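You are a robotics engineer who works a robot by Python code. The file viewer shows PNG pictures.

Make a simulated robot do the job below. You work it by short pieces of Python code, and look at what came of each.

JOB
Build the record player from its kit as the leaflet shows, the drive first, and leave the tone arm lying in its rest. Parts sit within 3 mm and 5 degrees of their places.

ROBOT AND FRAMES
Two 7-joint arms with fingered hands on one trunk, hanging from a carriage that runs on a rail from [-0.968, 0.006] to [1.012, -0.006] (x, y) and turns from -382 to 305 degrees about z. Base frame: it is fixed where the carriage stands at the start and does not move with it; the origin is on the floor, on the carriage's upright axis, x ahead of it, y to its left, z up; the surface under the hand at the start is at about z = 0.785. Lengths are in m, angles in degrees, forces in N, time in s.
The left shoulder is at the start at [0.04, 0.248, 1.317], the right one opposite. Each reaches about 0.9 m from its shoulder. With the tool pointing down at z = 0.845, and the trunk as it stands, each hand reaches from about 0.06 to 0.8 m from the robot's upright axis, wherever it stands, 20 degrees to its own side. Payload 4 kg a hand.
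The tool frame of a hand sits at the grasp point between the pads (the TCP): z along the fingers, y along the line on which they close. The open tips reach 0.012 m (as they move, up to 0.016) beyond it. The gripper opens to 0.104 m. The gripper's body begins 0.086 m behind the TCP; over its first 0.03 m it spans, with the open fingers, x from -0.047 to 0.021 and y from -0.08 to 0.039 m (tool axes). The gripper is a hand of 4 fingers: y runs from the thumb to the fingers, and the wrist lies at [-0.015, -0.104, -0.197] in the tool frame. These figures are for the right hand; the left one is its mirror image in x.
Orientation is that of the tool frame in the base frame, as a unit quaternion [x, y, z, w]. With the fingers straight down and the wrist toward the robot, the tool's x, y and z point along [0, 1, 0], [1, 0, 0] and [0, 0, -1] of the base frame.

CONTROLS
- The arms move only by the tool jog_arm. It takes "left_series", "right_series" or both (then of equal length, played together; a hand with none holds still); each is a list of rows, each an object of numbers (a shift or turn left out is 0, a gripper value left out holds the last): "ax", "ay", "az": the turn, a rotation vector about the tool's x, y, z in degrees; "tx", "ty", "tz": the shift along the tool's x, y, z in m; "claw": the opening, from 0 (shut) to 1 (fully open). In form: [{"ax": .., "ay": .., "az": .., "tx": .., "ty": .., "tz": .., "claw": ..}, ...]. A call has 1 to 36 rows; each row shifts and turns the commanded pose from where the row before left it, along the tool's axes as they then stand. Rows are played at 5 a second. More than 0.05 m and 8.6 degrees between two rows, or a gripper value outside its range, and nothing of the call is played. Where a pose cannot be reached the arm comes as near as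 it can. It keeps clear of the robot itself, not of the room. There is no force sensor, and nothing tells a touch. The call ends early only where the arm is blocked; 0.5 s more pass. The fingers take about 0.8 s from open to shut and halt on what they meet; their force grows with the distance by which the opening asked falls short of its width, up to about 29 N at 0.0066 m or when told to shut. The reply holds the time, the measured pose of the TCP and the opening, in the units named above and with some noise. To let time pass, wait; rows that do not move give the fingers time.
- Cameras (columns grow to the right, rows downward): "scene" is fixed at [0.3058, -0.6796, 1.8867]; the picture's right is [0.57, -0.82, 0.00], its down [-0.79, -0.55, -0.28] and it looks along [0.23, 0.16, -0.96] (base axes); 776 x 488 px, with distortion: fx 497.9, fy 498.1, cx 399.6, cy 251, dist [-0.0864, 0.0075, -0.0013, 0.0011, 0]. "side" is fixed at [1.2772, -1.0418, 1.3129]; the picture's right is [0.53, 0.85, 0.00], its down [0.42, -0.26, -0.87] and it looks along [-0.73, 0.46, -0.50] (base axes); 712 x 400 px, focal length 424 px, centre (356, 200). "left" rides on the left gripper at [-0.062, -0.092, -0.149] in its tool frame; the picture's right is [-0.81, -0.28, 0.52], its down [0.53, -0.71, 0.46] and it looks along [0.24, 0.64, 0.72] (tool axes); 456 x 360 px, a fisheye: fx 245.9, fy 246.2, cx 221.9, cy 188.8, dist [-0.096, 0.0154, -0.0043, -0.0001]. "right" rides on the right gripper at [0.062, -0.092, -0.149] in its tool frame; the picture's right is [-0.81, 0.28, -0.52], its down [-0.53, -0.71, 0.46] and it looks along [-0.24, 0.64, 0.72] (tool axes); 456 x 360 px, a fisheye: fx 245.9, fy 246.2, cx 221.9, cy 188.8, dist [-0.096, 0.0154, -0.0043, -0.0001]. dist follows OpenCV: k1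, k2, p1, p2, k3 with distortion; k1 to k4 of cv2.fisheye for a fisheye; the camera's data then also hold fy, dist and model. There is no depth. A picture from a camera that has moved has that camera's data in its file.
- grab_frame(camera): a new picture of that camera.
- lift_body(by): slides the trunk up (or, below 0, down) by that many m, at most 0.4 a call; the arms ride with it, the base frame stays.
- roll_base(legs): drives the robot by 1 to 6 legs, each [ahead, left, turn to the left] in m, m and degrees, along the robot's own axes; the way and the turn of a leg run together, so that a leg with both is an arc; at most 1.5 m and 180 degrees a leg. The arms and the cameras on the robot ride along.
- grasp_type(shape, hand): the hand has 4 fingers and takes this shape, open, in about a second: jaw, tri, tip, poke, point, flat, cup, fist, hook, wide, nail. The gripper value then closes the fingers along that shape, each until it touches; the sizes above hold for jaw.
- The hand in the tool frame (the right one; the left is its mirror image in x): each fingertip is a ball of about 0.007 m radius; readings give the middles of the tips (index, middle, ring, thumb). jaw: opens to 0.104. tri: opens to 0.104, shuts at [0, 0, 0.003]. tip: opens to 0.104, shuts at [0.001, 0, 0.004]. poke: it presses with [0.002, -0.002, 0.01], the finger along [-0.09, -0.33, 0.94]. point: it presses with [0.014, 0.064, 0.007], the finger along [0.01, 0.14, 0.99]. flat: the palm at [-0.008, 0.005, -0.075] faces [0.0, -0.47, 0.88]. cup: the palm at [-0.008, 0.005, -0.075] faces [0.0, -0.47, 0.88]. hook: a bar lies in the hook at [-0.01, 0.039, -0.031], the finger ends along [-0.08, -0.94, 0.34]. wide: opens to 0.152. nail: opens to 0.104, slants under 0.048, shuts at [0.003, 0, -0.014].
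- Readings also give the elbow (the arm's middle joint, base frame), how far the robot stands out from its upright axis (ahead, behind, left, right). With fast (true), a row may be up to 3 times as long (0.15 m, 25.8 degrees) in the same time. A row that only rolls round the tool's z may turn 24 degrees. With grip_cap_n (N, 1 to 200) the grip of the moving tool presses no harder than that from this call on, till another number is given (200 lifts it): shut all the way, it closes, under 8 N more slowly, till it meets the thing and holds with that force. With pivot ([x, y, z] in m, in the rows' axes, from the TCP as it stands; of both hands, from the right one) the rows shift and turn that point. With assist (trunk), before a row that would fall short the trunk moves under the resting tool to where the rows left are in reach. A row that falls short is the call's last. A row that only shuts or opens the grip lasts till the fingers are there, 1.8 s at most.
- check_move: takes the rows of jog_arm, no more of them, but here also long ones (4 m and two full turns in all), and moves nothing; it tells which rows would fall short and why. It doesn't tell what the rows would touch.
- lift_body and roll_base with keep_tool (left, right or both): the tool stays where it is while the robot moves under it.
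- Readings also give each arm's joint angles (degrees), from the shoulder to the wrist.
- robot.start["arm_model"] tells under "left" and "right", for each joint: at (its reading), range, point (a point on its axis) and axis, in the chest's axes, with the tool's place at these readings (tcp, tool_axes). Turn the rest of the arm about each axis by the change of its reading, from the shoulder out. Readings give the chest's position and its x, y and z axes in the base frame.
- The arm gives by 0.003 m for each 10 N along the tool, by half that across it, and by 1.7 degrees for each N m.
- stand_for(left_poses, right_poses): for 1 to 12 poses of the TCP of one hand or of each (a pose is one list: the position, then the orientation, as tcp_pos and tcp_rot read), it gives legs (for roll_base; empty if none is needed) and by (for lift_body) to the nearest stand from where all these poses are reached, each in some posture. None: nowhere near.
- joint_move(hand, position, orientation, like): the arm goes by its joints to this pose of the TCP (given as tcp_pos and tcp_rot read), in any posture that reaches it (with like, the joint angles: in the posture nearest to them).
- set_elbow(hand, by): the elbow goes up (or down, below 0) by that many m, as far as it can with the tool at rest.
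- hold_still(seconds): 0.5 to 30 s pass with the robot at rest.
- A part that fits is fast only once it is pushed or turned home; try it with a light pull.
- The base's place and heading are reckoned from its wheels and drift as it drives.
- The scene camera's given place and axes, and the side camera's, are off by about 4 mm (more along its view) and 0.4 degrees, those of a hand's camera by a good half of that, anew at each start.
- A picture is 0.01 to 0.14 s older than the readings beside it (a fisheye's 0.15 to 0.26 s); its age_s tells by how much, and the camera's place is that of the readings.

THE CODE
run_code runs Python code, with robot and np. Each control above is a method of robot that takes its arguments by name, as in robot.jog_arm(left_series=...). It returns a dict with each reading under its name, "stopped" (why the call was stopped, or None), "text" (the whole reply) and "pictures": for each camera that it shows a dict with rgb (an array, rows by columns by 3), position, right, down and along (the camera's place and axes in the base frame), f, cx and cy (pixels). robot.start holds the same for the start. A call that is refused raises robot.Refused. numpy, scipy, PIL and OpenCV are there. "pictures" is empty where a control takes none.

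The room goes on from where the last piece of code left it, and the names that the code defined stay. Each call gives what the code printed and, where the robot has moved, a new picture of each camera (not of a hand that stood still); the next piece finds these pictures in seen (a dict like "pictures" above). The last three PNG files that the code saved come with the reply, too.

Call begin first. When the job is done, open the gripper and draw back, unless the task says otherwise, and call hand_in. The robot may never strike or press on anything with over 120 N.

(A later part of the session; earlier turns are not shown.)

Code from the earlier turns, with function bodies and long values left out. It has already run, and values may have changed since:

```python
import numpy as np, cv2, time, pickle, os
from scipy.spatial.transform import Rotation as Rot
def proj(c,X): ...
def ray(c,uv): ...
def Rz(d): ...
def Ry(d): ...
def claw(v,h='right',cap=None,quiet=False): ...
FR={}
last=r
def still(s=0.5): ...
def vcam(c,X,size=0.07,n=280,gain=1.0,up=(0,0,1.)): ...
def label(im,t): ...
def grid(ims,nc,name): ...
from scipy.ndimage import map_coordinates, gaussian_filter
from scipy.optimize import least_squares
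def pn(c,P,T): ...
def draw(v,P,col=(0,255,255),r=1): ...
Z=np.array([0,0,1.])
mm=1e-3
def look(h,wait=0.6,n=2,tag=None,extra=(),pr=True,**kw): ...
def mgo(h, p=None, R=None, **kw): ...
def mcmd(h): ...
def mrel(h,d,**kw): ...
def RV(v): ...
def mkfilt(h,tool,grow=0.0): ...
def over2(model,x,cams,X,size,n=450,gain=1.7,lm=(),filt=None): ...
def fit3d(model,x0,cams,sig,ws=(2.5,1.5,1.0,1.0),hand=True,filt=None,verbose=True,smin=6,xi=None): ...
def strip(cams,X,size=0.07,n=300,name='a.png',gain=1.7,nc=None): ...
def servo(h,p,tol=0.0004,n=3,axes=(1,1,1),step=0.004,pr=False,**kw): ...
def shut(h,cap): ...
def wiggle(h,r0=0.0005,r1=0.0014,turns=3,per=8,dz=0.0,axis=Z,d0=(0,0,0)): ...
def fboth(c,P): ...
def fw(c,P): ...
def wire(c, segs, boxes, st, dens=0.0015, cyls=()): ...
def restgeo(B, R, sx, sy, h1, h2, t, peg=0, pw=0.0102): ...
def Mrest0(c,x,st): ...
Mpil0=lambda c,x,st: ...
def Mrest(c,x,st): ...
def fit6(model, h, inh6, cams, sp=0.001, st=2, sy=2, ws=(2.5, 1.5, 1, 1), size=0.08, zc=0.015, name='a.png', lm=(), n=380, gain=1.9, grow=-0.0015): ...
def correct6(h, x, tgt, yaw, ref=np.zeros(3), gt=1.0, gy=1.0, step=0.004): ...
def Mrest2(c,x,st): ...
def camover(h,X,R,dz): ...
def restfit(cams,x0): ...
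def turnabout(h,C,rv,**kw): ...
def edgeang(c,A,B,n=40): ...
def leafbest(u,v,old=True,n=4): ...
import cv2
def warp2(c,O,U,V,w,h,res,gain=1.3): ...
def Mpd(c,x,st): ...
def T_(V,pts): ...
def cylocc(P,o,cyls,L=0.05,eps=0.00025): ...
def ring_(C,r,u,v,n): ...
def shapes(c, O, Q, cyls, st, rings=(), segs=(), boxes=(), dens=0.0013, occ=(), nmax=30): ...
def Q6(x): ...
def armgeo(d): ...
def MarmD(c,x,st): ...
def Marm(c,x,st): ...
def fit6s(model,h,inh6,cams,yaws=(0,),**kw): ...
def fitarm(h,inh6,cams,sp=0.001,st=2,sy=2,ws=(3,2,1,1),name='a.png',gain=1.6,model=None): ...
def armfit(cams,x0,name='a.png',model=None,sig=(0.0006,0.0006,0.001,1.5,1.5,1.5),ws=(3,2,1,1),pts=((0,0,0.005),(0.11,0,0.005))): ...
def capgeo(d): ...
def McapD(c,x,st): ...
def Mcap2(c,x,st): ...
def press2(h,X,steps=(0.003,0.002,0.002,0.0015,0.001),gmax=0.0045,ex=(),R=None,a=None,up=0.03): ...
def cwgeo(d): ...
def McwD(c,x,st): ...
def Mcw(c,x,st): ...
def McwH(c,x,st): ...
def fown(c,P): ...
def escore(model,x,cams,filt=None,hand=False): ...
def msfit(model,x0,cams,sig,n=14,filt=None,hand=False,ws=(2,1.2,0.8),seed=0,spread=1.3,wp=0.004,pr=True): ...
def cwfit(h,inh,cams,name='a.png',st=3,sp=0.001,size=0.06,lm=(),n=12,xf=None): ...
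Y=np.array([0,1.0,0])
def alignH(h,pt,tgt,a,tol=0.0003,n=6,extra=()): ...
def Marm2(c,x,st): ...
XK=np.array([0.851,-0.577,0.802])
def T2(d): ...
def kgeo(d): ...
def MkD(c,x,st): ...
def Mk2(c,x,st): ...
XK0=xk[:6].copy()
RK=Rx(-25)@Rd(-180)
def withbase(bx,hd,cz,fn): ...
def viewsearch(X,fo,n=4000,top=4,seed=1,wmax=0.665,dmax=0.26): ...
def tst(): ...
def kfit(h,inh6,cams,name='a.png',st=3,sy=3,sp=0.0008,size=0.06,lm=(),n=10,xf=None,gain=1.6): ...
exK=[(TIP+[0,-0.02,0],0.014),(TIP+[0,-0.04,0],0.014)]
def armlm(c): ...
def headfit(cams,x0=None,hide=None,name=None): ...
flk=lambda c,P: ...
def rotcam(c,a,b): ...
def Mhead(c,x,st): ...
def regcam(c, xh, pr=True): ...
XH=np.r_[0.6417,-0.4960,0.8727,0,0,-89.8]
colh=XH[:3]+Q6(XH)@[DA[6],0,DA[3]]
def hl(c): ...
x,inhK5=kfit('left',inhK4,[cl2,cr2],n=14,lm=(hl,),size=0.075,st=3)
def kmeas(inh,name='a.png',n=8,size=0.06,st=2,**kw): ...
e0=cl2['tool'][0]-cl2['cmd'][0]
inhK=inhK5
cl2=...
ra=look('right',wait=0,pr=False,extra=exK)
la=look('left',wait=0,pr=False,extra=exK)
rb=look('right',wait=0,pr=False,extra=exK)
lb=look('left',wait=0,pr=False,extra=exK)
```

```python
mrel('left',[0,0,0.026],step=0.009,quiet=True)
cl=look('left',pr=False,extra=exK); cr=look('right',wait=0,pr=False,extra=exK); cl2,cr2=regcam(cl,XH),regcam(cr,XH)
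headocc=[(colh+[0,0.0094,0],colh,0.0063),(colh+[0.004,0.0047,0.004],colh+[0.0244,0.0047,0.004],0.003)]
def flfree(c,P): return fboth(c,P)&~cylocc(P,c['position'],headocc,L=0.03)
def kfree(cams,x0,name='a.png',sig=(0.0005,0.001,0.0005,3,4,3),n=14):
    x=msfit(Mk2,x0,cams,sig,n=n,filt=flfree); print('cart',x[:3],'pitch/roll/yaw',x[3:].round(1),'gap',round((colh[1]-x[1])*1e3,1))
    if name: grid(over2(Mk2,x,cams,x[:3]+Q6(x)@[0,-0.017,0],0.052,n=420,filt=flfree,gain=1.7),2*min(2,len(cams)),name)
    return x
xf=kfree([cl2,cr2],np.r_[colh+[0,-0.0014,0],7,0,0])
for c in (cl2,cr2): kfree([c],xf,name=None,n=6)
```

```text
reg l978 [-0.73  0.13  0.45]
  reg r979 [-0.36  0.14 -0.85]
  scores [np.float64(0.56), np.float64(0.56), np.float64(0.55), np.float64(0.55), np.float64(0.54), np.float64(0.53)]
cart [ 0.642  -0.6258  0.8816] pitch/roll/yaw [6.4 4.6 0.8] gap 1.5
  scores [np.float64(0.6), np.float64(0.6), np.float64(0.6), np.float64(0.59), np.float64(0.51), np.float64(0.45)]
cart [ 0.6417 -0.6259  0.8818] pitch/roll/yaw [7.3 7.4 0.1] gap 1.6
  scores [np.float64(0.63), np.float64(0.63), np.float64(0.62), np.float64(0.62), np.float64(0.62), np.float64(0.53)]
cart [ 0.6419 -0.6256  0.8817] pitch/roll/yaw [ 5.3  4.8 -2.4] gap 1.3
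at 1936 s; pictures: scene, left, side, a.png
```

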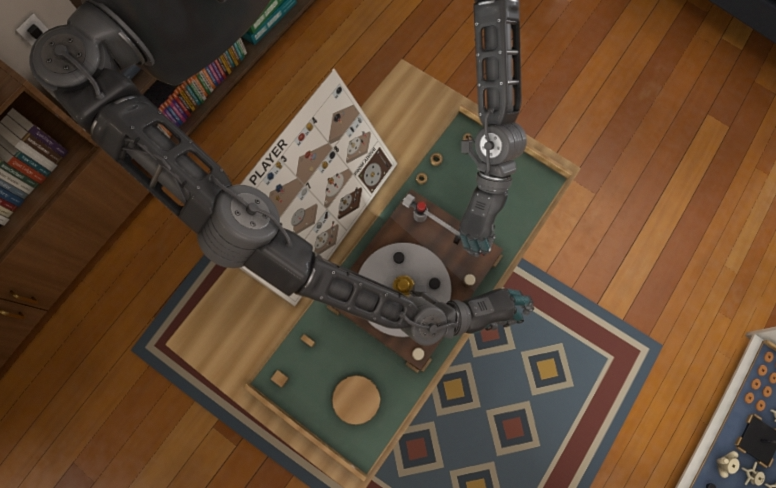

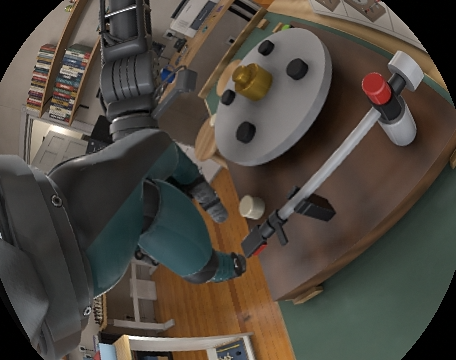

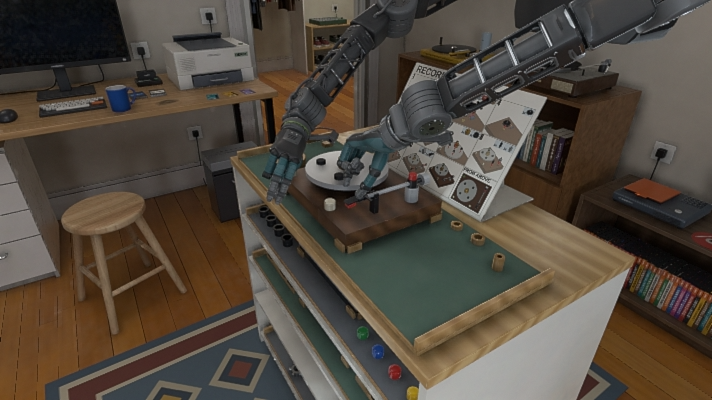

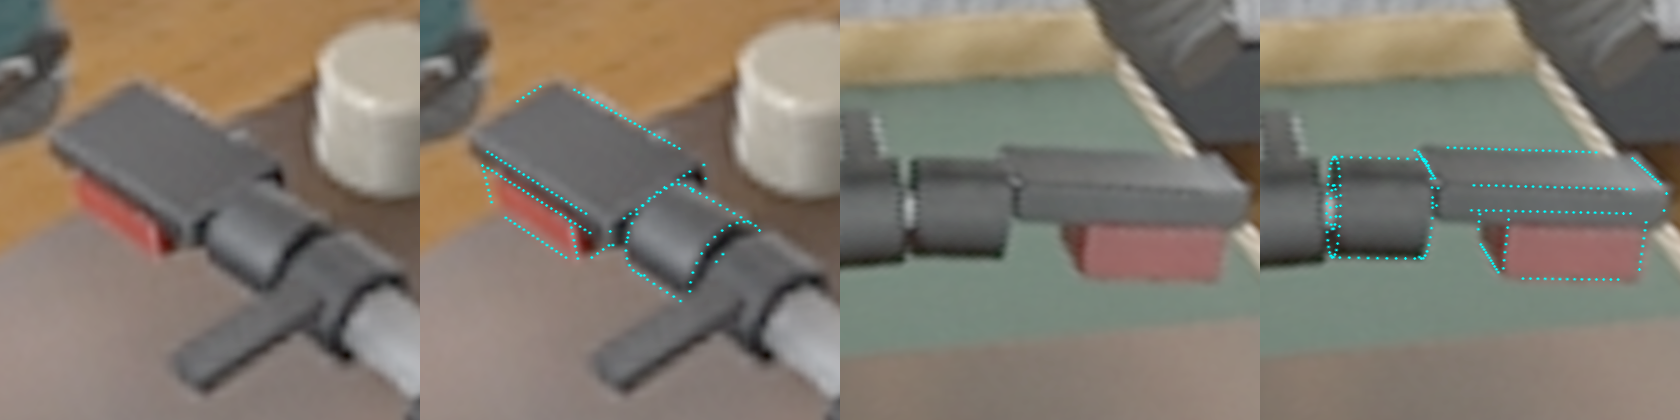

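```python
matc=[FR[k] for k in ('l522','l54','l885','l81','l881','l186','l879','l209','l77','l924')]
nowc=[cl2,cr2]
def MkJ(c,x,st):
    now=any(c is d for d in nowc); y=x[6:12] if now else x[:6]
    return shapes(c,y[:3],Q6(y),st=st,**kgeo(x[12:]))
def flJ(c,P): return flfree(c,P) if any(c is d for d in nowc) else (fboth(c,P) if c.get('tag')=='l924' else np.ones(len(P),bool))
d0=np.array([5.9,11,2.7,28.2,15.3,1.2,5.7,20.2,37.3,13.6,-6.1])*mm
x0=np.r_[XK0,xf,d0]; sig=np.r_[[0.0005]*3,0.2,0.2,0.5,[0.0005,0.001,0.0005],3,4,3,np.array([0.2,0.3,0.05,0.3,0.3,0.15,0.2,0.3,0.3,0.3,0.3])*mm]
xj=fit3d(MkJ,x0,matc+nowc,sig,hand=False,filt=flJ,ws=(1.2,1,0.7,0.7))
print(xj[:6],xj[6:12],(xj[12:]*1e3).round(2))
ims=over2(MkJ,xj,nowc,xf[:3]+Q6(xf)@[0,-0.018,0],0.048,n=420,filt=flJ,gain=1.7)+over2(MkJ,xj,[matc[i] for i in (3,5,7,9)],XK,0.048,n=420,filt=flJ,gain=1.7)[1::2]
grid(ims,4,'a.png')
```

```text
fit n [152, 141, 136, 167, 123, 166, 105, 176, 165, 161, 122, 159] med 0.22
[ 0.8504 -0.5557  0.8009 -0.0351 -0.0511 -0.4076] [ 0.6418 -0.6257  0.8819  6.4128  6.0863 -0.1527] [ 6.07 10.99  2.7  28.27 15.56  1.3   5.68 20.3  37.42 13.8  -6.14]
at 1936 s; pictures: a.png
```

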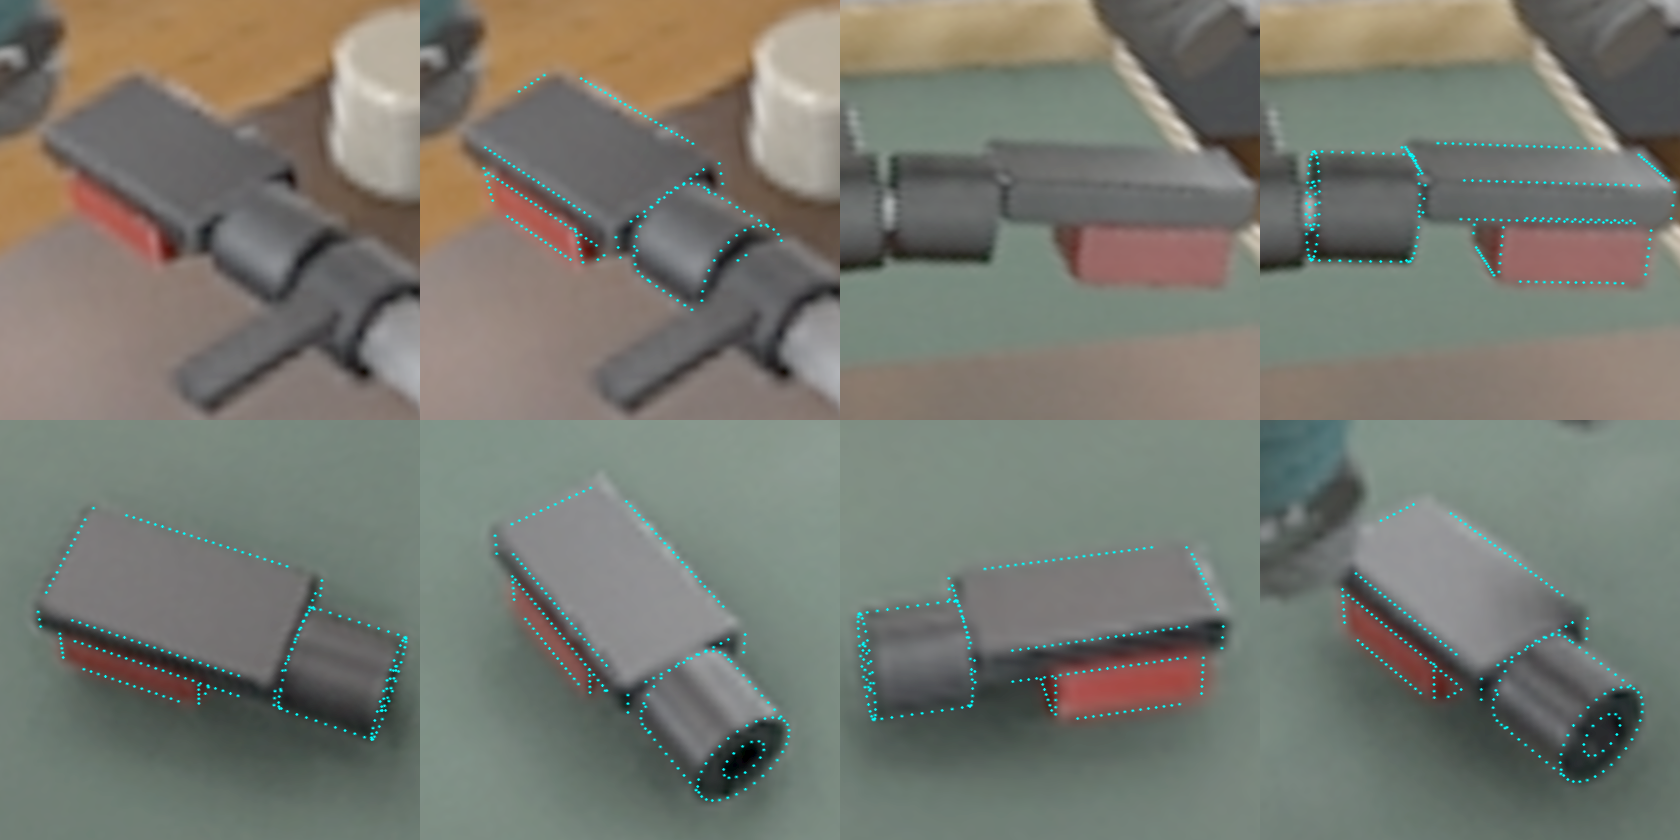

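```python
DK=xj[12:].copy(); xf=xj[6:12].copy(); xf[4]=5.5
RKG=Ry(0.3)@RK; TM3=np.array([0.0,-0.0021,0.0034]); GK2=np.array([0,-0.025,0.003])
Rg=Q6(xf)@RKG; Pg=xf[:3]+Q6(xf)@GK2-Rg@TM3; print(Pg)
e=cl['tool'][0]-cl['cmd'][0]
mgo('left',Pg-e+0.018*Z,Rg,step=0.006,astep=3,quiet=True); mgo('left',Pg-e+0.001*Z,Rg,step=0.006,quiet=True,check=False)
c=servo('left',Pg,tol=0.0005,n=3,extra=exK); r0=look('right',wait=0,pr=False,extra=exK); l0=c
shut('left',7); l1=look('left',wait=0,pr=False,extra=exK); r1=look('right',wait=0,pr=False,extra=exK)
for a,b in ((l0,r0),(l1,r1)): xg=kfree([regcam(a,XH),regcam(b,XH)],xf,name='b.png',n=10,sig=(0.0005,0.001,0.0005,2,3,3))
strip([l0,r0,l1,r1],colh+[0,-0.02,0],0.06,420,'a.png',1.7)
```

```text
[ 0.6402 -0.6498  0.8855]
l982 servo err [-0.01  0.61 -0.49] (439, 2, 0.08)
shut 0.01 [[-0.0014, 0.0108, 0.0041], [0.0086, -0.0038, -0.0563], [0.0252, -0.0058, -0.0642], [-0.0005, -0.0161, 0.0033]]
  reg l982 [-0.62  0.31  0.33]
  reg r983 [-0.54  0.07 -1.25]
  scores [np.float64(0.56), np.float64(0.55), np.float64(0.55), np.float64(0.55), np.float64(0.55), np.float64(0.55)]
cart [ 0.642  -0.6257  0.8821] pitch/roll/yaw [ 7.1  4.7 -1.3] gap 1.4
  reg l984 [ 0.22 -0.21 -0.04]
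  reg r985 [-0.19  0.06 -0.44]
  scores [np.float64(0.58), np.float64(0.57), np.float64(0.57), np.float64(0.57), np.float64(0.57), np.float64(0.57)]
cart [ 0.6421 -0.6254  0.8819] pitch/roll/yaw [ 4.5  5.1 -2.3] gap 1.1
at 1943 s; pictures: scene, left, side, b.png, a.png
```

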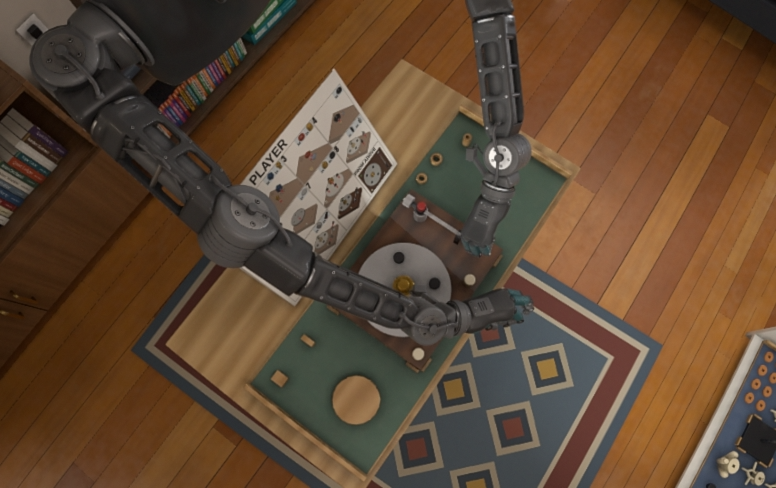

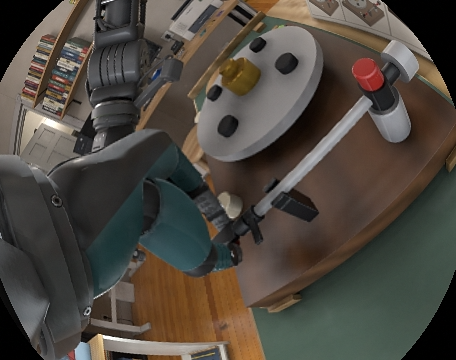

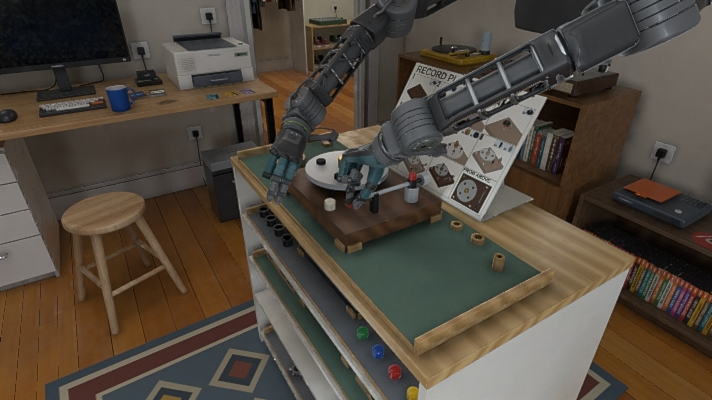

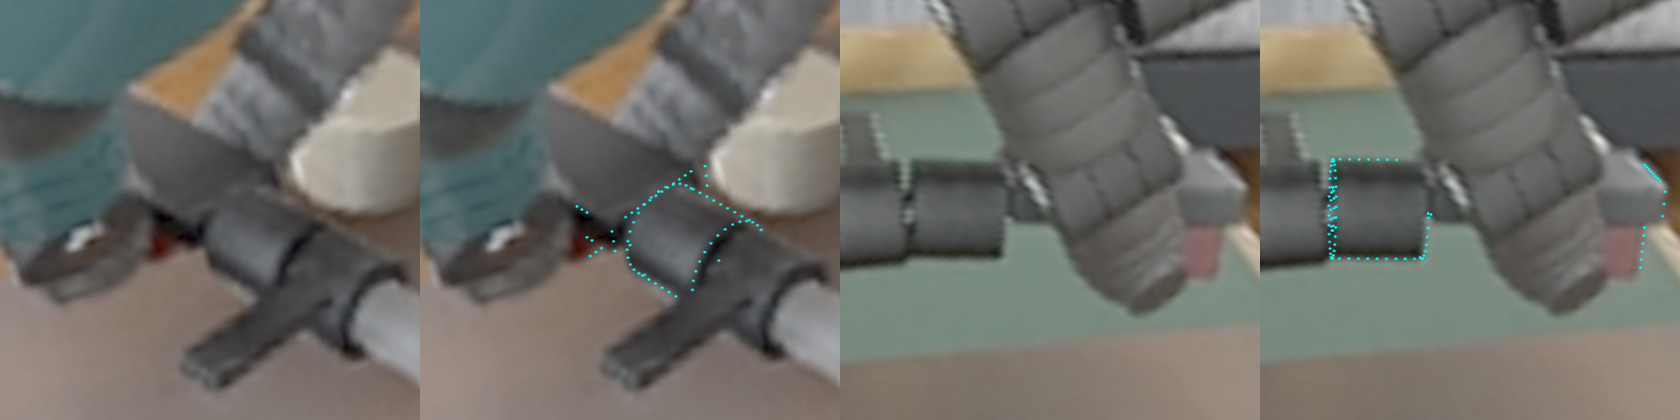

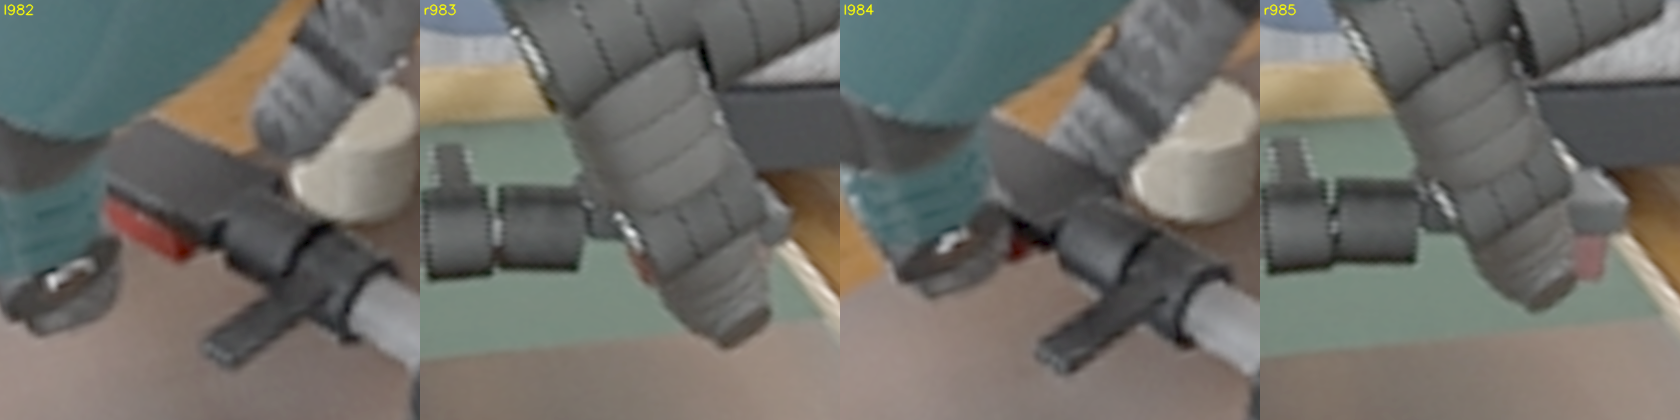

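```python
ofs=l1['tool'][0]-l1['cmd'][0]
turnabout('left',xg[:3]+[0,-0.003,0]-ofs,[-4.3,-5.2,1.2],astep=1.5)
l2=look('left',pr=False,extra=exK); r2=look('right',wait=0,pr=False,extra=exK)
x2=kfree([regcam(l2,XH),regcam(r2,XH)],np.r_[xg[:3],0,0,0],name=None,n=10,sig=(0.0005,0.001,0.0005,2,3,3))
print('hand turned',Rot.from_matrix(l2['tool'][1]@l1['tool'][1].T).as_rotvec(degrees=True).round(2))
PKH,RKH=mcmd('left'); ofs=l2['tool'][0]-l2['cmd'][0]
claw(0.017/0.104,'left',cap=3,quiet=True); claw(0.030/0.104,'left',cap=3,quiet=True); mrel('left',[0,0,0.024],step=0.009,quiet=True)
cl=look('left',pr=False,extra=exK); cr=look('right',wait=0,pr=False,extra=exK); cl2,cr2=regcam(cl,XH),regcam(cr,XH)
xf=kfree([cl2,cr2],np.r_[colh+[0,-0.0014,0.0003],6.4,0,0])
for c in (cl2,cr2): kfree([c],xf,name=None,n=6)
strip([l2,r2],colh+[0,-0.02,0],0.06,420,'b.png',1.7)
```

```text
reg l986 [ 0.28 -0.34  0.06]
  reg r987 [-0.26  0.26 -0.65]
  scores [np.float64(0.6), np.float64(0.59), np.float64(0.59), np.float64(0.59), np.float64(0.59), np.float64(0.59)]
cart [ 0.6424 -0.6249  0.8819] pitch/roll/yaw [ 1.6 -0.3  0.7] gap 0.6
hand turned [-4.13 -5.    1.43]
  reg l988 [-0.56  0.35  0.12]
  reg r989 [-0.29  0.26 -0.72]
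  scores [np.float64(0.61), np.float64(0.61), np.float64(0.6), np.float64(0.6), np.float64(0.6), np.float64(0.57)]
cart [ 0.6422 -0.6254  0.8819] pitch/roll/yaw [6.7 3.9 0.6] gap 1.1
  scores [np.float64(0.64), np.float64(0.62), np.float64(0.62), np.float64(0.61), np.float64(0.54), np.float64(0.4)]
cart [ 0.6421 -0.6256  0.8819] pitch/roll/yaw [6.3 6.5 0.7] gap 1.3
  scores [np.float64(0.66), np.float64(0.66), np.float64(0.66), np.float64(0.65), np.float64(0.65), np.float64(0.36)]
cart [ 0.6421 -0.6251  0.8818] pitch/roll/yaw [ 5.9  3.3 -0.9] gap 0.8
at 1948 s; pictures: scene, left, side, a.png, b.png
```

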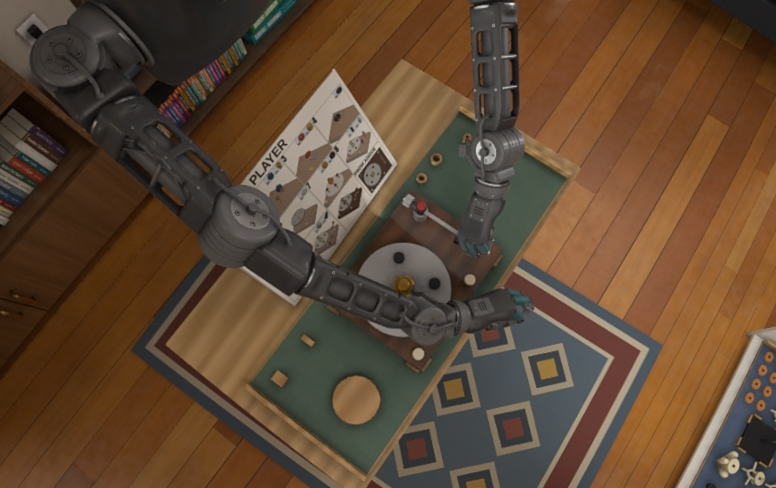

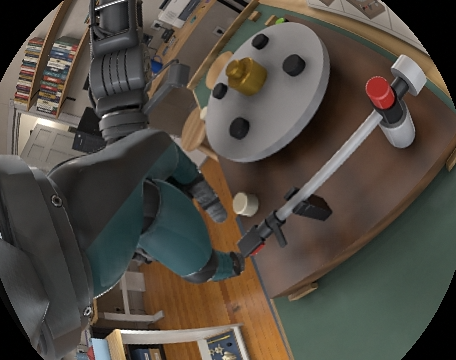

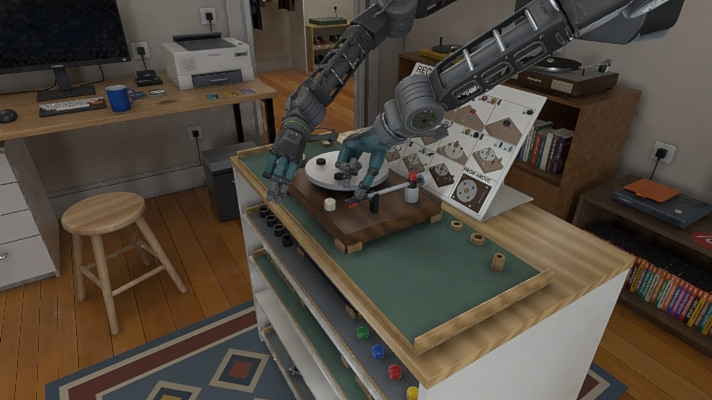

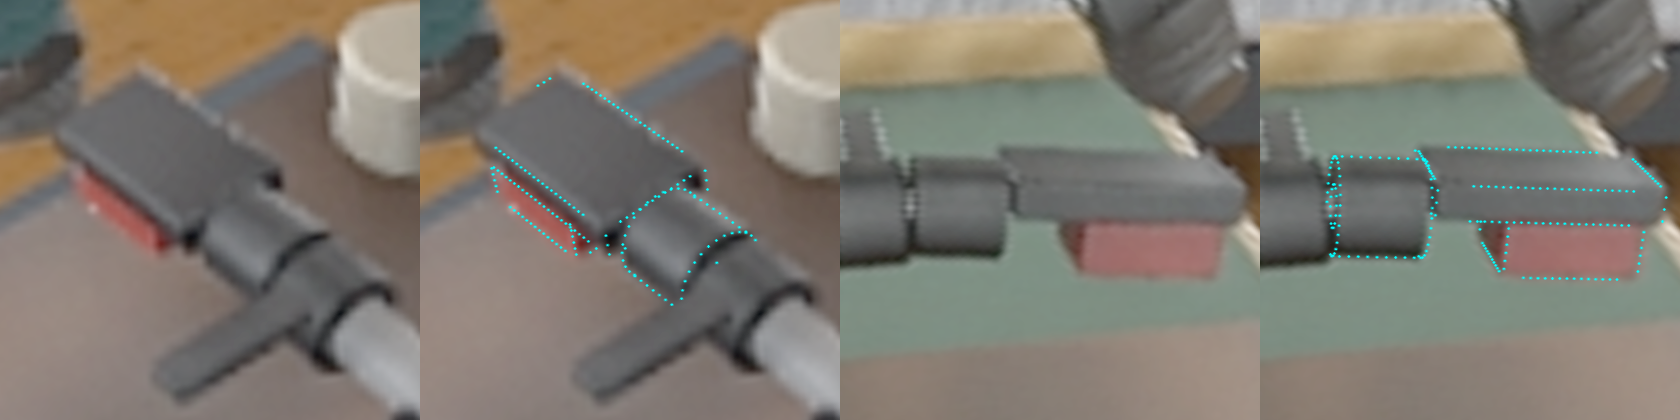

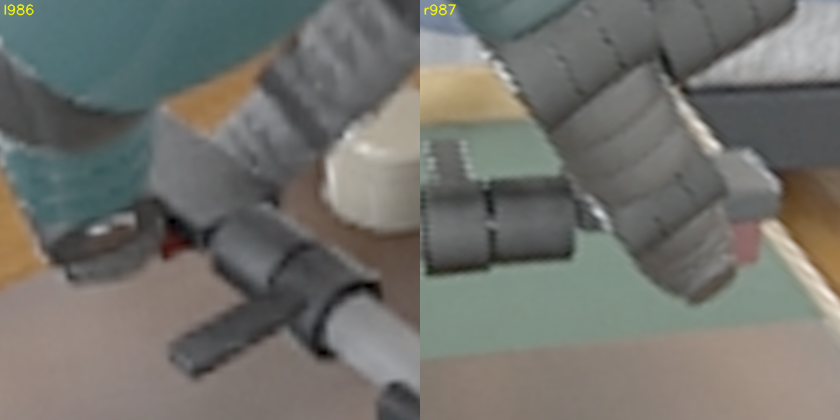

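```python
def sideprof(c,x,ys=(-0.0365,-0.0335),res=0.00005):
    # profile across the cartridge's front end, as seen by c; s is the offset across the axis, up positive
    Q=RV([x[3],0,0])@Rz(x[5]); a=Q[:,1]; o=np.asarray(c['position']); out=[]; s=np.arange(-0.014,0.014,res)
    for y in np.linspace(*ys,7):
        P0=x[:3]+y*a; d=P0-o; d/=np.linalg.norm(d); u=np.cross(a,d); u/=np.linalg.norm(u); u*=np.sign(u[2])
        uv=proj(c,P0+s[:,None]*u).astype(np.float32); out.append(cv2.remap(np.asarray(c['rgb']).astype(np.float32),uv[None,:,0],uv[None,:,1],cv2.INTER_CUBIC)[0])
    el=np.degrees(np.arctan2(-(u@np.cross(a,Z)/np.linalg.norm(np.cross(a,Z))),u[2]))
    return s,np.mean(out,0),el
items=[('r961',np.r_[0.6389,-0.6452,0.8796,-0.8,0,0.4]),('r967',np.r_[0.6421,-0.6357,0.8817,-0.3,0,-0.5]),('r973',np.r_[0.6423,-0.6259,0.8814,-0.8,0,0]),('r979',xj[6:12]),('r985',xg),('r987',x2),('r989',xf)]
ims=[]
for k,xx in items:
    c=FR[k]; Q=RV([xx[3],0,0]); v=vcam(c,xx[:3]+Q@[0,-0.031,0],0.026,300,1.6,up=Q[:,2]); ims.append(label(v['rgb'],k))
pl=[]
for k,xx in items:
    s,pr,el=sideprof(FR[k],xx); im=np.full((300,300,3),255,np.uint8)
    for j,col in enumerate(((255,0,0),(0,160,0),(0,0,255))):
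        pts=np.c_[pr[:,j]*1.4,150-s*300/0.026].astype(np.int32); cv2.polylines(im,[pts],False,col,1)
    pl.append(label(im,'el %.1f'%el))
grid(ims+pl,7,'a.png')
```

```text
at 1948 s; pictures: none, as the robot has not moved
```

View /workdir/runs/start0/a.png

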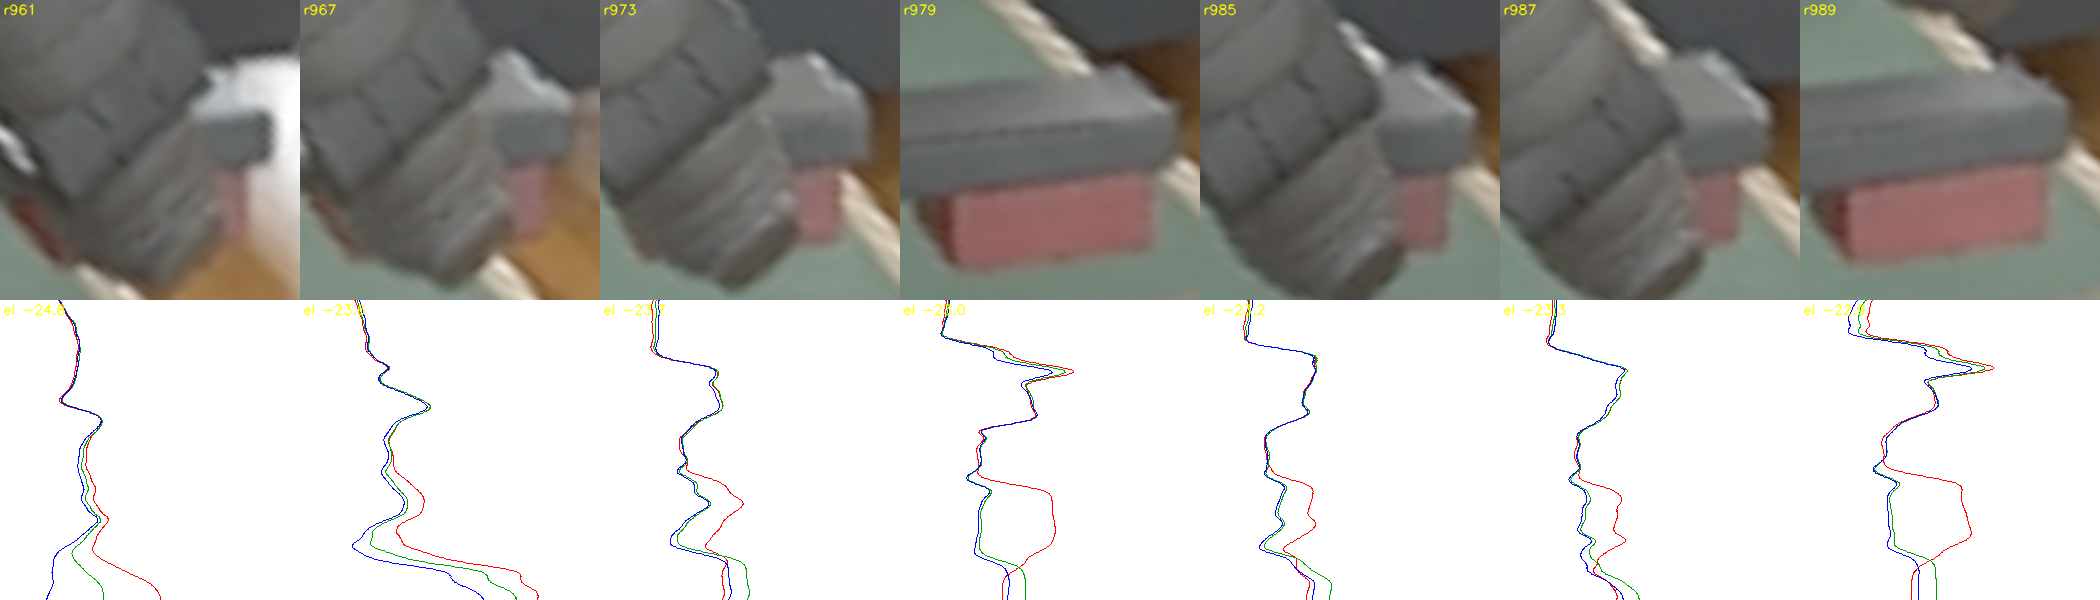

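```python
def edgeline(c,A,B,w=1.6,n=25,sign=None):
    t=np.linspace(0,1,n)[:,None]; P=A+t*(B-A); T=np.tile((B-A)/np.linalg.norm(B-A),(n,1)); uv,nr=pn(c,P,T)
    s=np.arange(-w-1,w+1.01,0.1); img=np.asarray(c['rgb']).astype(np.float32)
    G=uv[:,None]+s[None,:,None]*nr[:,None]; pr=cv2.remap(img,G[...,0].astype(np.float32),G[...,1].astype(np.float32),cv2.INTER_CUBIC)
    g=np.linalg.norm(gaussian_filter(pr,(0.5,3,0),order=(0,1,0)),axis=2); m=np.abs(s)<=w; k=np.argmax(g.mean(0)*m); mk=np.abs(s-s[k])<=0.9
    gg=np.clip(g[:,mk]-0.4*g[:,mk].max(1,keepdims=True),0,None); d=(gg*s[mk]).sum(1)/gg.sum(1)
    q=uv+d[:,None]*nr; rays=np.array([ray(c,u) for u in q]); nv=np.linalg.svd(rays)[2][2]
    res=np.std(rays@nv)*246; return nv,np.linalg.norm(uv[-1]-uv[0]),res,q
def slopes(c,x,pr=True):
    rs,ls,rb,lp,wp,z0,z1,y0,y1,wr,zr=DK; Q=Q6(x); W=lambda *p: x[:3]+Q@np.array(p); h=wp/2; sx=np.sign((np.asarray(c['position'])-x[:3])@Q[:,0])
    E={'front':(W(-h+0.002,-ls-lp,z1),W(h-0.002,-ls-lp,z1),0),'far':(W(-sx*h,-ls-0.003,z1),W(-sx*h,-ls-lp+0.003,z1),1),'redb':(W(sx*wr/2,-y0-0.002,zr),W(sx*wr/2,-y1+0.002,zr),1),'low':(W(sx*h,-y0-0.002,z0),W(sx*h,-y1+0.002,z0),1)}
    return {k:edgeline(c,a,b)+(ax,) for k,(a,b,ax) in E.items()}
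def rollfrom(S,x,use):
    def f(r):
        Q=RV([r[0],r[1],0])@Rz(r[2]); return [ (S[k][0]@Q[:,S[k][4]])*S[k][1]**1.5 for k in use]+list((r-x[3:])/[2,50,2]*0.6)
    return least_squares(f,x[3:]).x
ims=[]
for k,xx in (('l924',XK0),('l186',XK0),('l81',XK0),('l885',XK0),('l881',XK0),('l978',xj[6:12]),('l988',xf)):
    c=FR[k]; S=slopes(c,xx); 
    if k in('l978','l988'):
        S2=slopes(FR['r%d'%(int(k[1:])+1)],xx); S.update({'R'+a:b for a,b in S2.items()}); use=['front','far','redb','low','Rfar','Rredb','Rlow']
    else: use=['front','far']
    print(k,rollfrom(S,xx,use).round(1),{a:(round(b[1]),round(b[2],2)) for a,b in S.items() if a in use})
    v=vcam(c,xx[:3]+Q6(xx)@[0,-0.025,0],0.04,380,1.7)
    for a in ('front','far','redb','low'): draw(v,np.array([np.asarray(c['position'])+0.18*ray(c,u) for u in S[a][3]]))
    ims.append(label(v['rgb'],k))
grid(ims,4,'a.png')
```

```text
l924 [-0.5 -3.4 -0.9] {'front': (12, np.float64(0.18)), 'far': (22, np.float64(0.29))}
l186 [-0.4  2.2 -1. ] {'front': (12, np.float64(0.12)), 'far': (24, np.float64(0.15))}
l81 [ 0.   1.5 -0.3] {'front': (12, np.float64(0.07)), 'far': (27, np.float64(0.19))}
l885 [-0.1  1.9 -1. ] {'front': (14, np.float64(0.17)), 'far': (26, np.float64(0.13))}
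l881 [-0.1  1.  -0.7] {'front': (13, np.float64(0.05)), 'far': (17, np.float64(0.05))}
l978 [ 6.8  5.1 -0.3] {'front': (12, np.float64(0.2)), 'far': (20, np.float64(0.13)), 'redb': (12, np.float64(0.08)), 'low': (12, np.float64(0.1)), 'Rfar': (25, np.float64(0.16)), 'Rredb': (15, np.float64(0.04)), 'Rlow': (16, np.float64(0.07))}
l988 [6.1 7.4 0.5] {'front': (12, np.float64(0.13)), 'far': (20, np.float64(0.18)), 'redb': (12, np.float64(0.08)), 'low': (12, np.float64(0.14)), 'Rfar': (25, np.float64(0.14)), 'Rredb': (15, np.float64(0.04)), 'Rlow': (16, np.float64(0.05))}
at 1948 s; pictures: a.png
```

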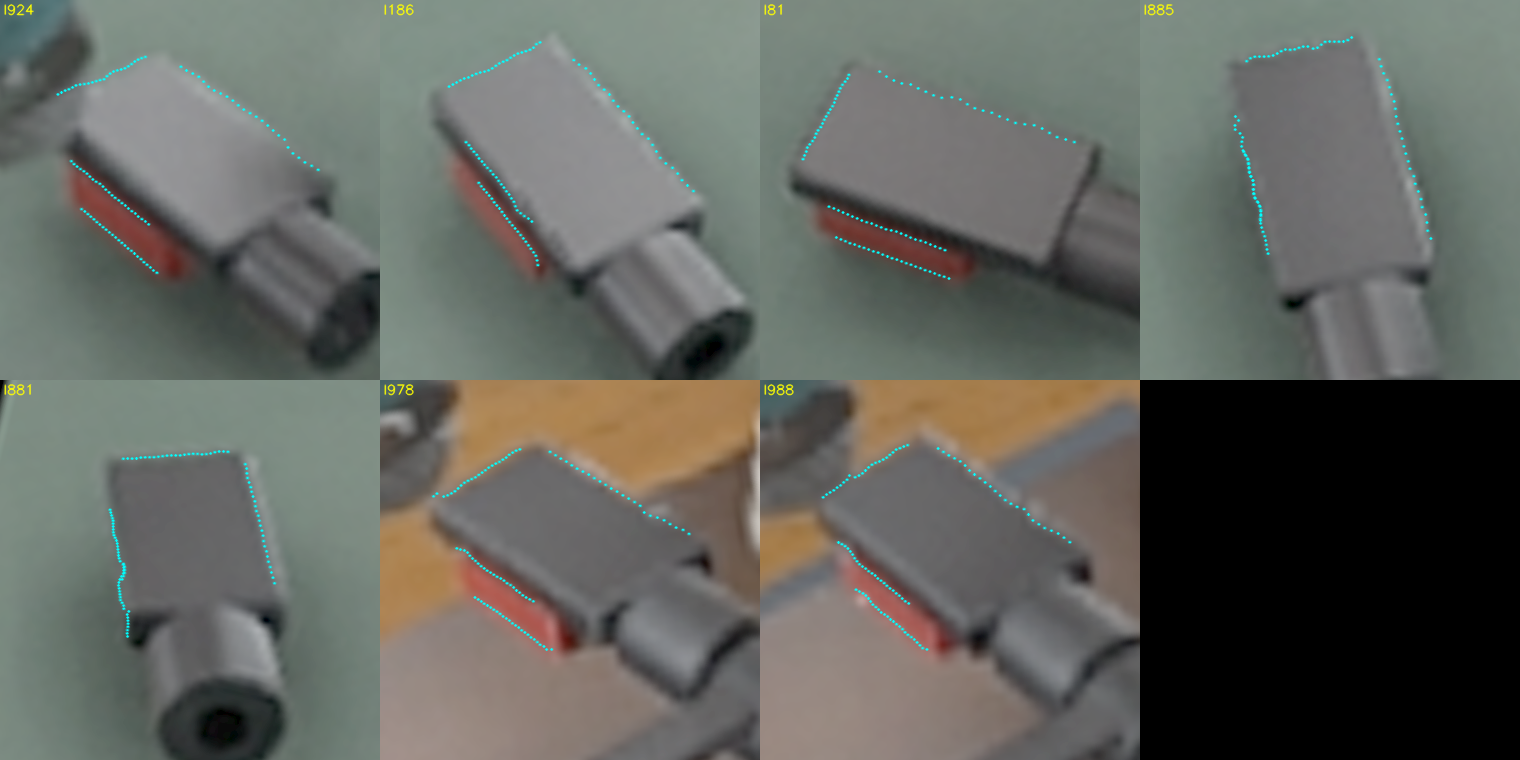

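```python
xf[4]=5.0; GK2=np.array([0,-0.0215,0.003])
Rg=Q6(xf)@Ry(0.8)@RK; Pg=xf[:3]+Q6(xf)@GK2-Rg@TM3
e=cl['tool'][0]-cl['cmd'][0]
mgo('left',Pg-e+0.016*Z,Rg,step=0.006,astep=3,quiet=True); mgo('left',Pg-e+0.001*Z,Rg,step=0.006,quiet=True,check=False)
c=servo('left',Pg,tol=0.0005,n=3,extra=exK); l0=c
shut('left',8); l1=look('left',wait=0,pr=False,extra=exK); r1=look('right',wait=0,pr=False,extra=exK)
def flgrip(c,P): return mkfilt('left',LT_,-0.002)(c,P)&~cylocc(P,c['position'],headocc,L=0.03)
def kgrip(l,r,x0,name='b.png'):
    global LT_; LT_=l['tool']; cams=[regcam(l,XH,False),regcam(r,XH,False)]
    x=msfit(Mk2,x0,cams,(0.0004,0.001,0.0004,2.5,4,2),n=12,filt=flgrip); print('cart',x[:3],'pitch/roll/yaw',x[3:].round(1),'gap',round((colh[1]-x[1])*1e3,1))
    if name: grid(over2(Mk2,x,cams,x[:3]+Q6(x)@[0,-0.017,0],0.052,n=420,filt=flgrip,gain=1.7),4,name)
    return x
xg=kgrip(l1,r1,xf,None); ofs=l1['tool'][0]-l1['cmd'][0]
turnabout('left',xg[:3]+[0,-0.003,0]-ofs,[-xg[3],-4.5,-0.7*xg[5]],astep=1.5)
l2=look('left',pr=False,extra=exK); r2=look('right',wait=0,pr=False,extra=exK); x2=kgrip(l2,r2,np.r_[xg[:3],0,0,0])
print('hand turned',Rot.from_matrix(l2['tool'][1]@l1['tool'][1].T).as_rotvec(degrees=True).round(2))
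def fronts(items,name='a.png',n=330):
    ims=[]
    for c,xx in items:
        Q=RV([xx[3],0,0]); P0=xx[:3]+Q@[0,-0.033,0]; d=P0-np.asarray(c['position']); d/=np.linalg.norm(d); u=np.cross(Q[:,1],d); u*=np.sign(u[2])
        ims.append(label(vcam(c,P0,0.022,n,1.7,up=u/np.linalg.norm(u))['rgb'],c['tag']))
    grid(ims,len(ims),name)
fronts([(FR['r979'],xj[6:12]),(FR['r989'],xf),(FR['r987'],np.r_[0.6424,-0.6249,0.8819,1.6,0,0]),(r1,xg),(r2,x2)])
```

```text
l992 servo err [ 0.06 -0.68 -0.51] (444, 2, 0.09)
shut 0.0138 [[-0.0006, 0.015, 0.0041], [0.0092, -0.0037, -0.0575], [0.0248, -0.0053, -0.0646], [0.0001, -0.0126, 0.003]]
  scores [np.float64(0.56), np.float64(0.55), np.float64(0.55), np.float64(0.55), np.float64(0.54), np.float64(0.54)]
cart [ 0.6418 -0.6251  0.8822] pitch/roll/yaw [ 6.3  2.1 -0.4] gap 0.8
  scores [np.float64(0.51), np.float64(0.51), np.float64(0.5), np.float64(0.5), np.float64(0.5), np.float64(0.49)]
cart [ 0.6415 -0.6246  0.8817] pitch/roll/yaw [-0.1  0.1  1.3] gap 0.3
hand turned [-6.38 -4.42 -0.04]
at 1957 s; pictures: scene, left, side, b.png, a.png
```

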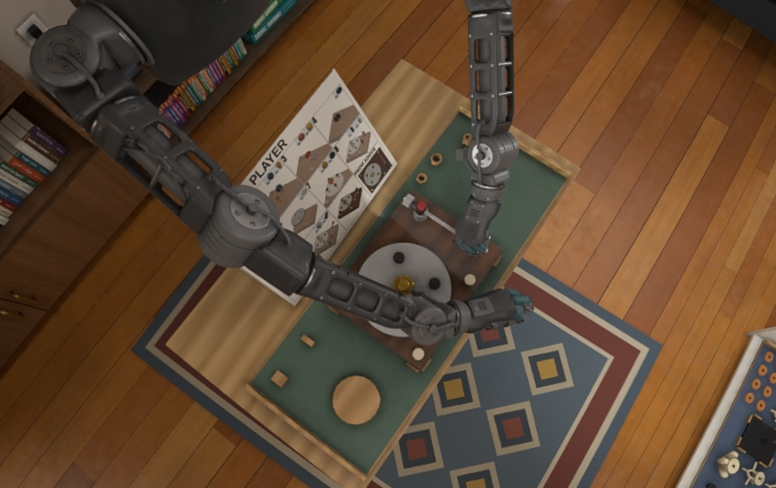

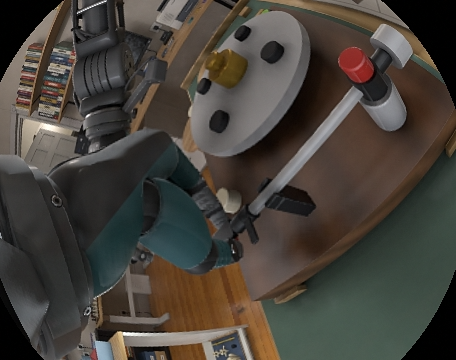

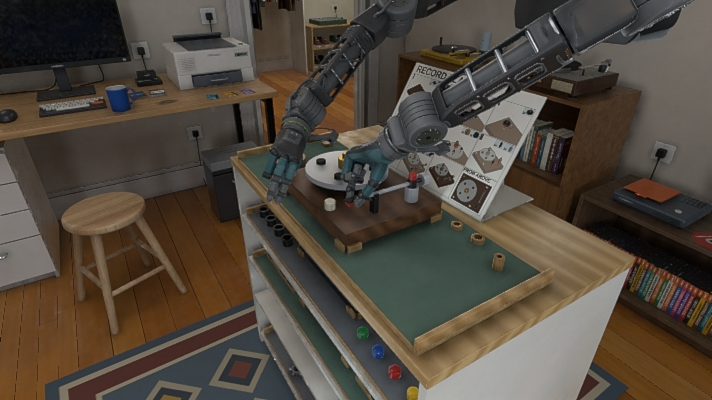

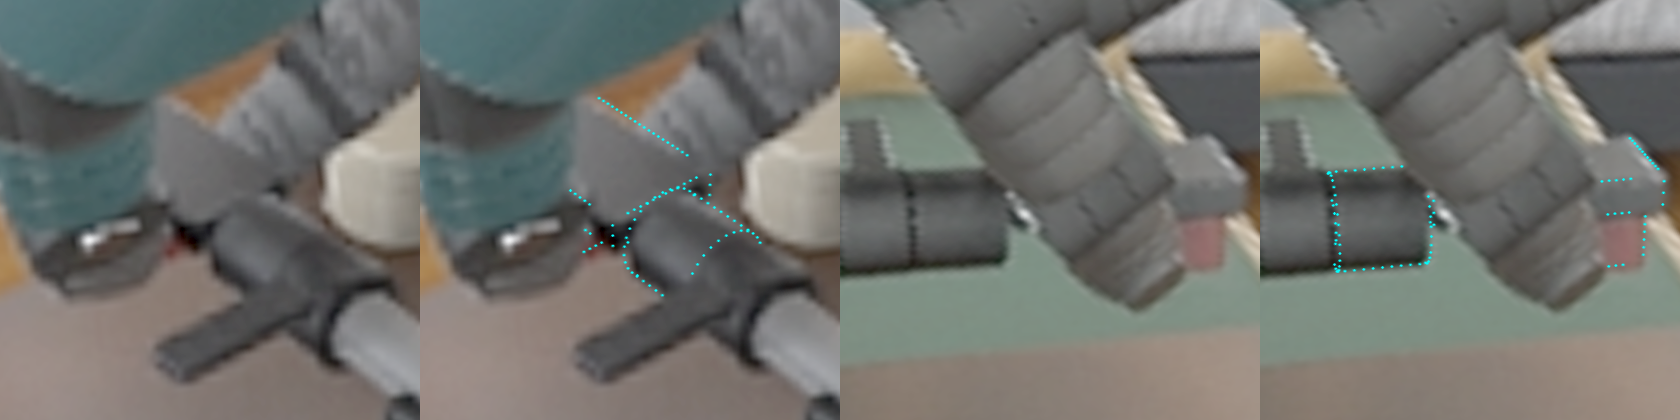

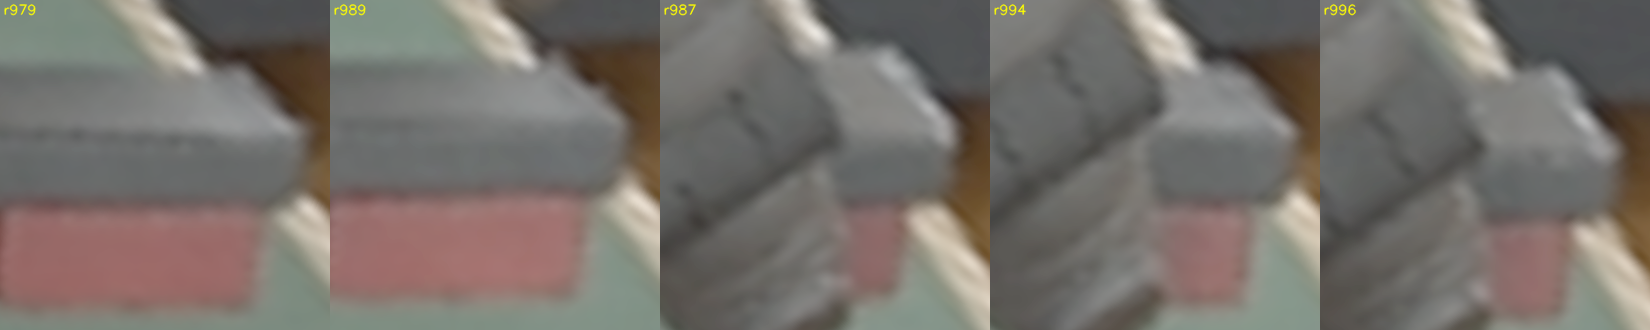

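```python
e0=l2['tool'][0]-l2['cmd'][0]
claw(0,'left',cap=13,quiet=True)
its=[(r2,x2)]
for d in (0.002,0.001,0.001,0.001):
    mrel('left',[0,d,0],step=0.001,quiet=True,check=False)
    l3=look('left',wait=0.5,pr=False,extra=exK); r3=look('right',wait=0,pr=False,extra=exK); g=l3['tool'][0]-l3['cmd'][0]-e0
    x3=kgrip(l3,r3,x2); its.append((r3,x3)); print('  give',(g*1e3).round(1),last['left_width'],last['left_fingertips'][0],last['left_fingertips'][3])
    if g[1]<-0.002 or abs(x3[3])>3 or abs(x3[5])>3.5: break
fronts(its)
```

```text
scores [np.float64(0.53), np.float64(0.53), np.float64(0.53), np.float64(0.52), np.float64(0.51), np.float64(0.51)]
cart [ 0.6417 -0.6245  0.8817] pitch/roll/yaw [-0.5 -1.6 -1.2] gap 0.2
  give [-0.2 -0.8  0.4] 0.0132 [-0.0001, 0.0134, 0.0045] [-0.0002, -0.0122, 0.002]
  scores [np.float64(0.56), np.float64(0.54), np.float64(0.54), np.float64(0.54), np.float64(0.54), np.float64(0.54)]
cart [ 0.6417 -0.6244  0.8816] pitch/roll/yaw [-0.8 -2.4 -0.9] gap 0.1
  give [-0.1 -1.5  0.4] 0.0133 [-0.0001, 0.0134, 0.0045] [-0.0002, -0.0122, 0.002]
  scores [np.float64(0.54), np.float64(0.53), np.float64(0.53), np.float64(0.52), np.float64(0.52), np.float64(0.52)]
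cart [ 0.6414 -0.6242  0.882 ] pitch/roll/yaw [ 0.8 -2.6  1.8] gap -0.1
  give [-0.2 -2.1  0.7] 0.0133 [-0.0001, 0.0134, 0.0045] [-0.0002, -0.0122, 0.002]
at 1961 s; pictures: scene, side, b.png, a.png
```

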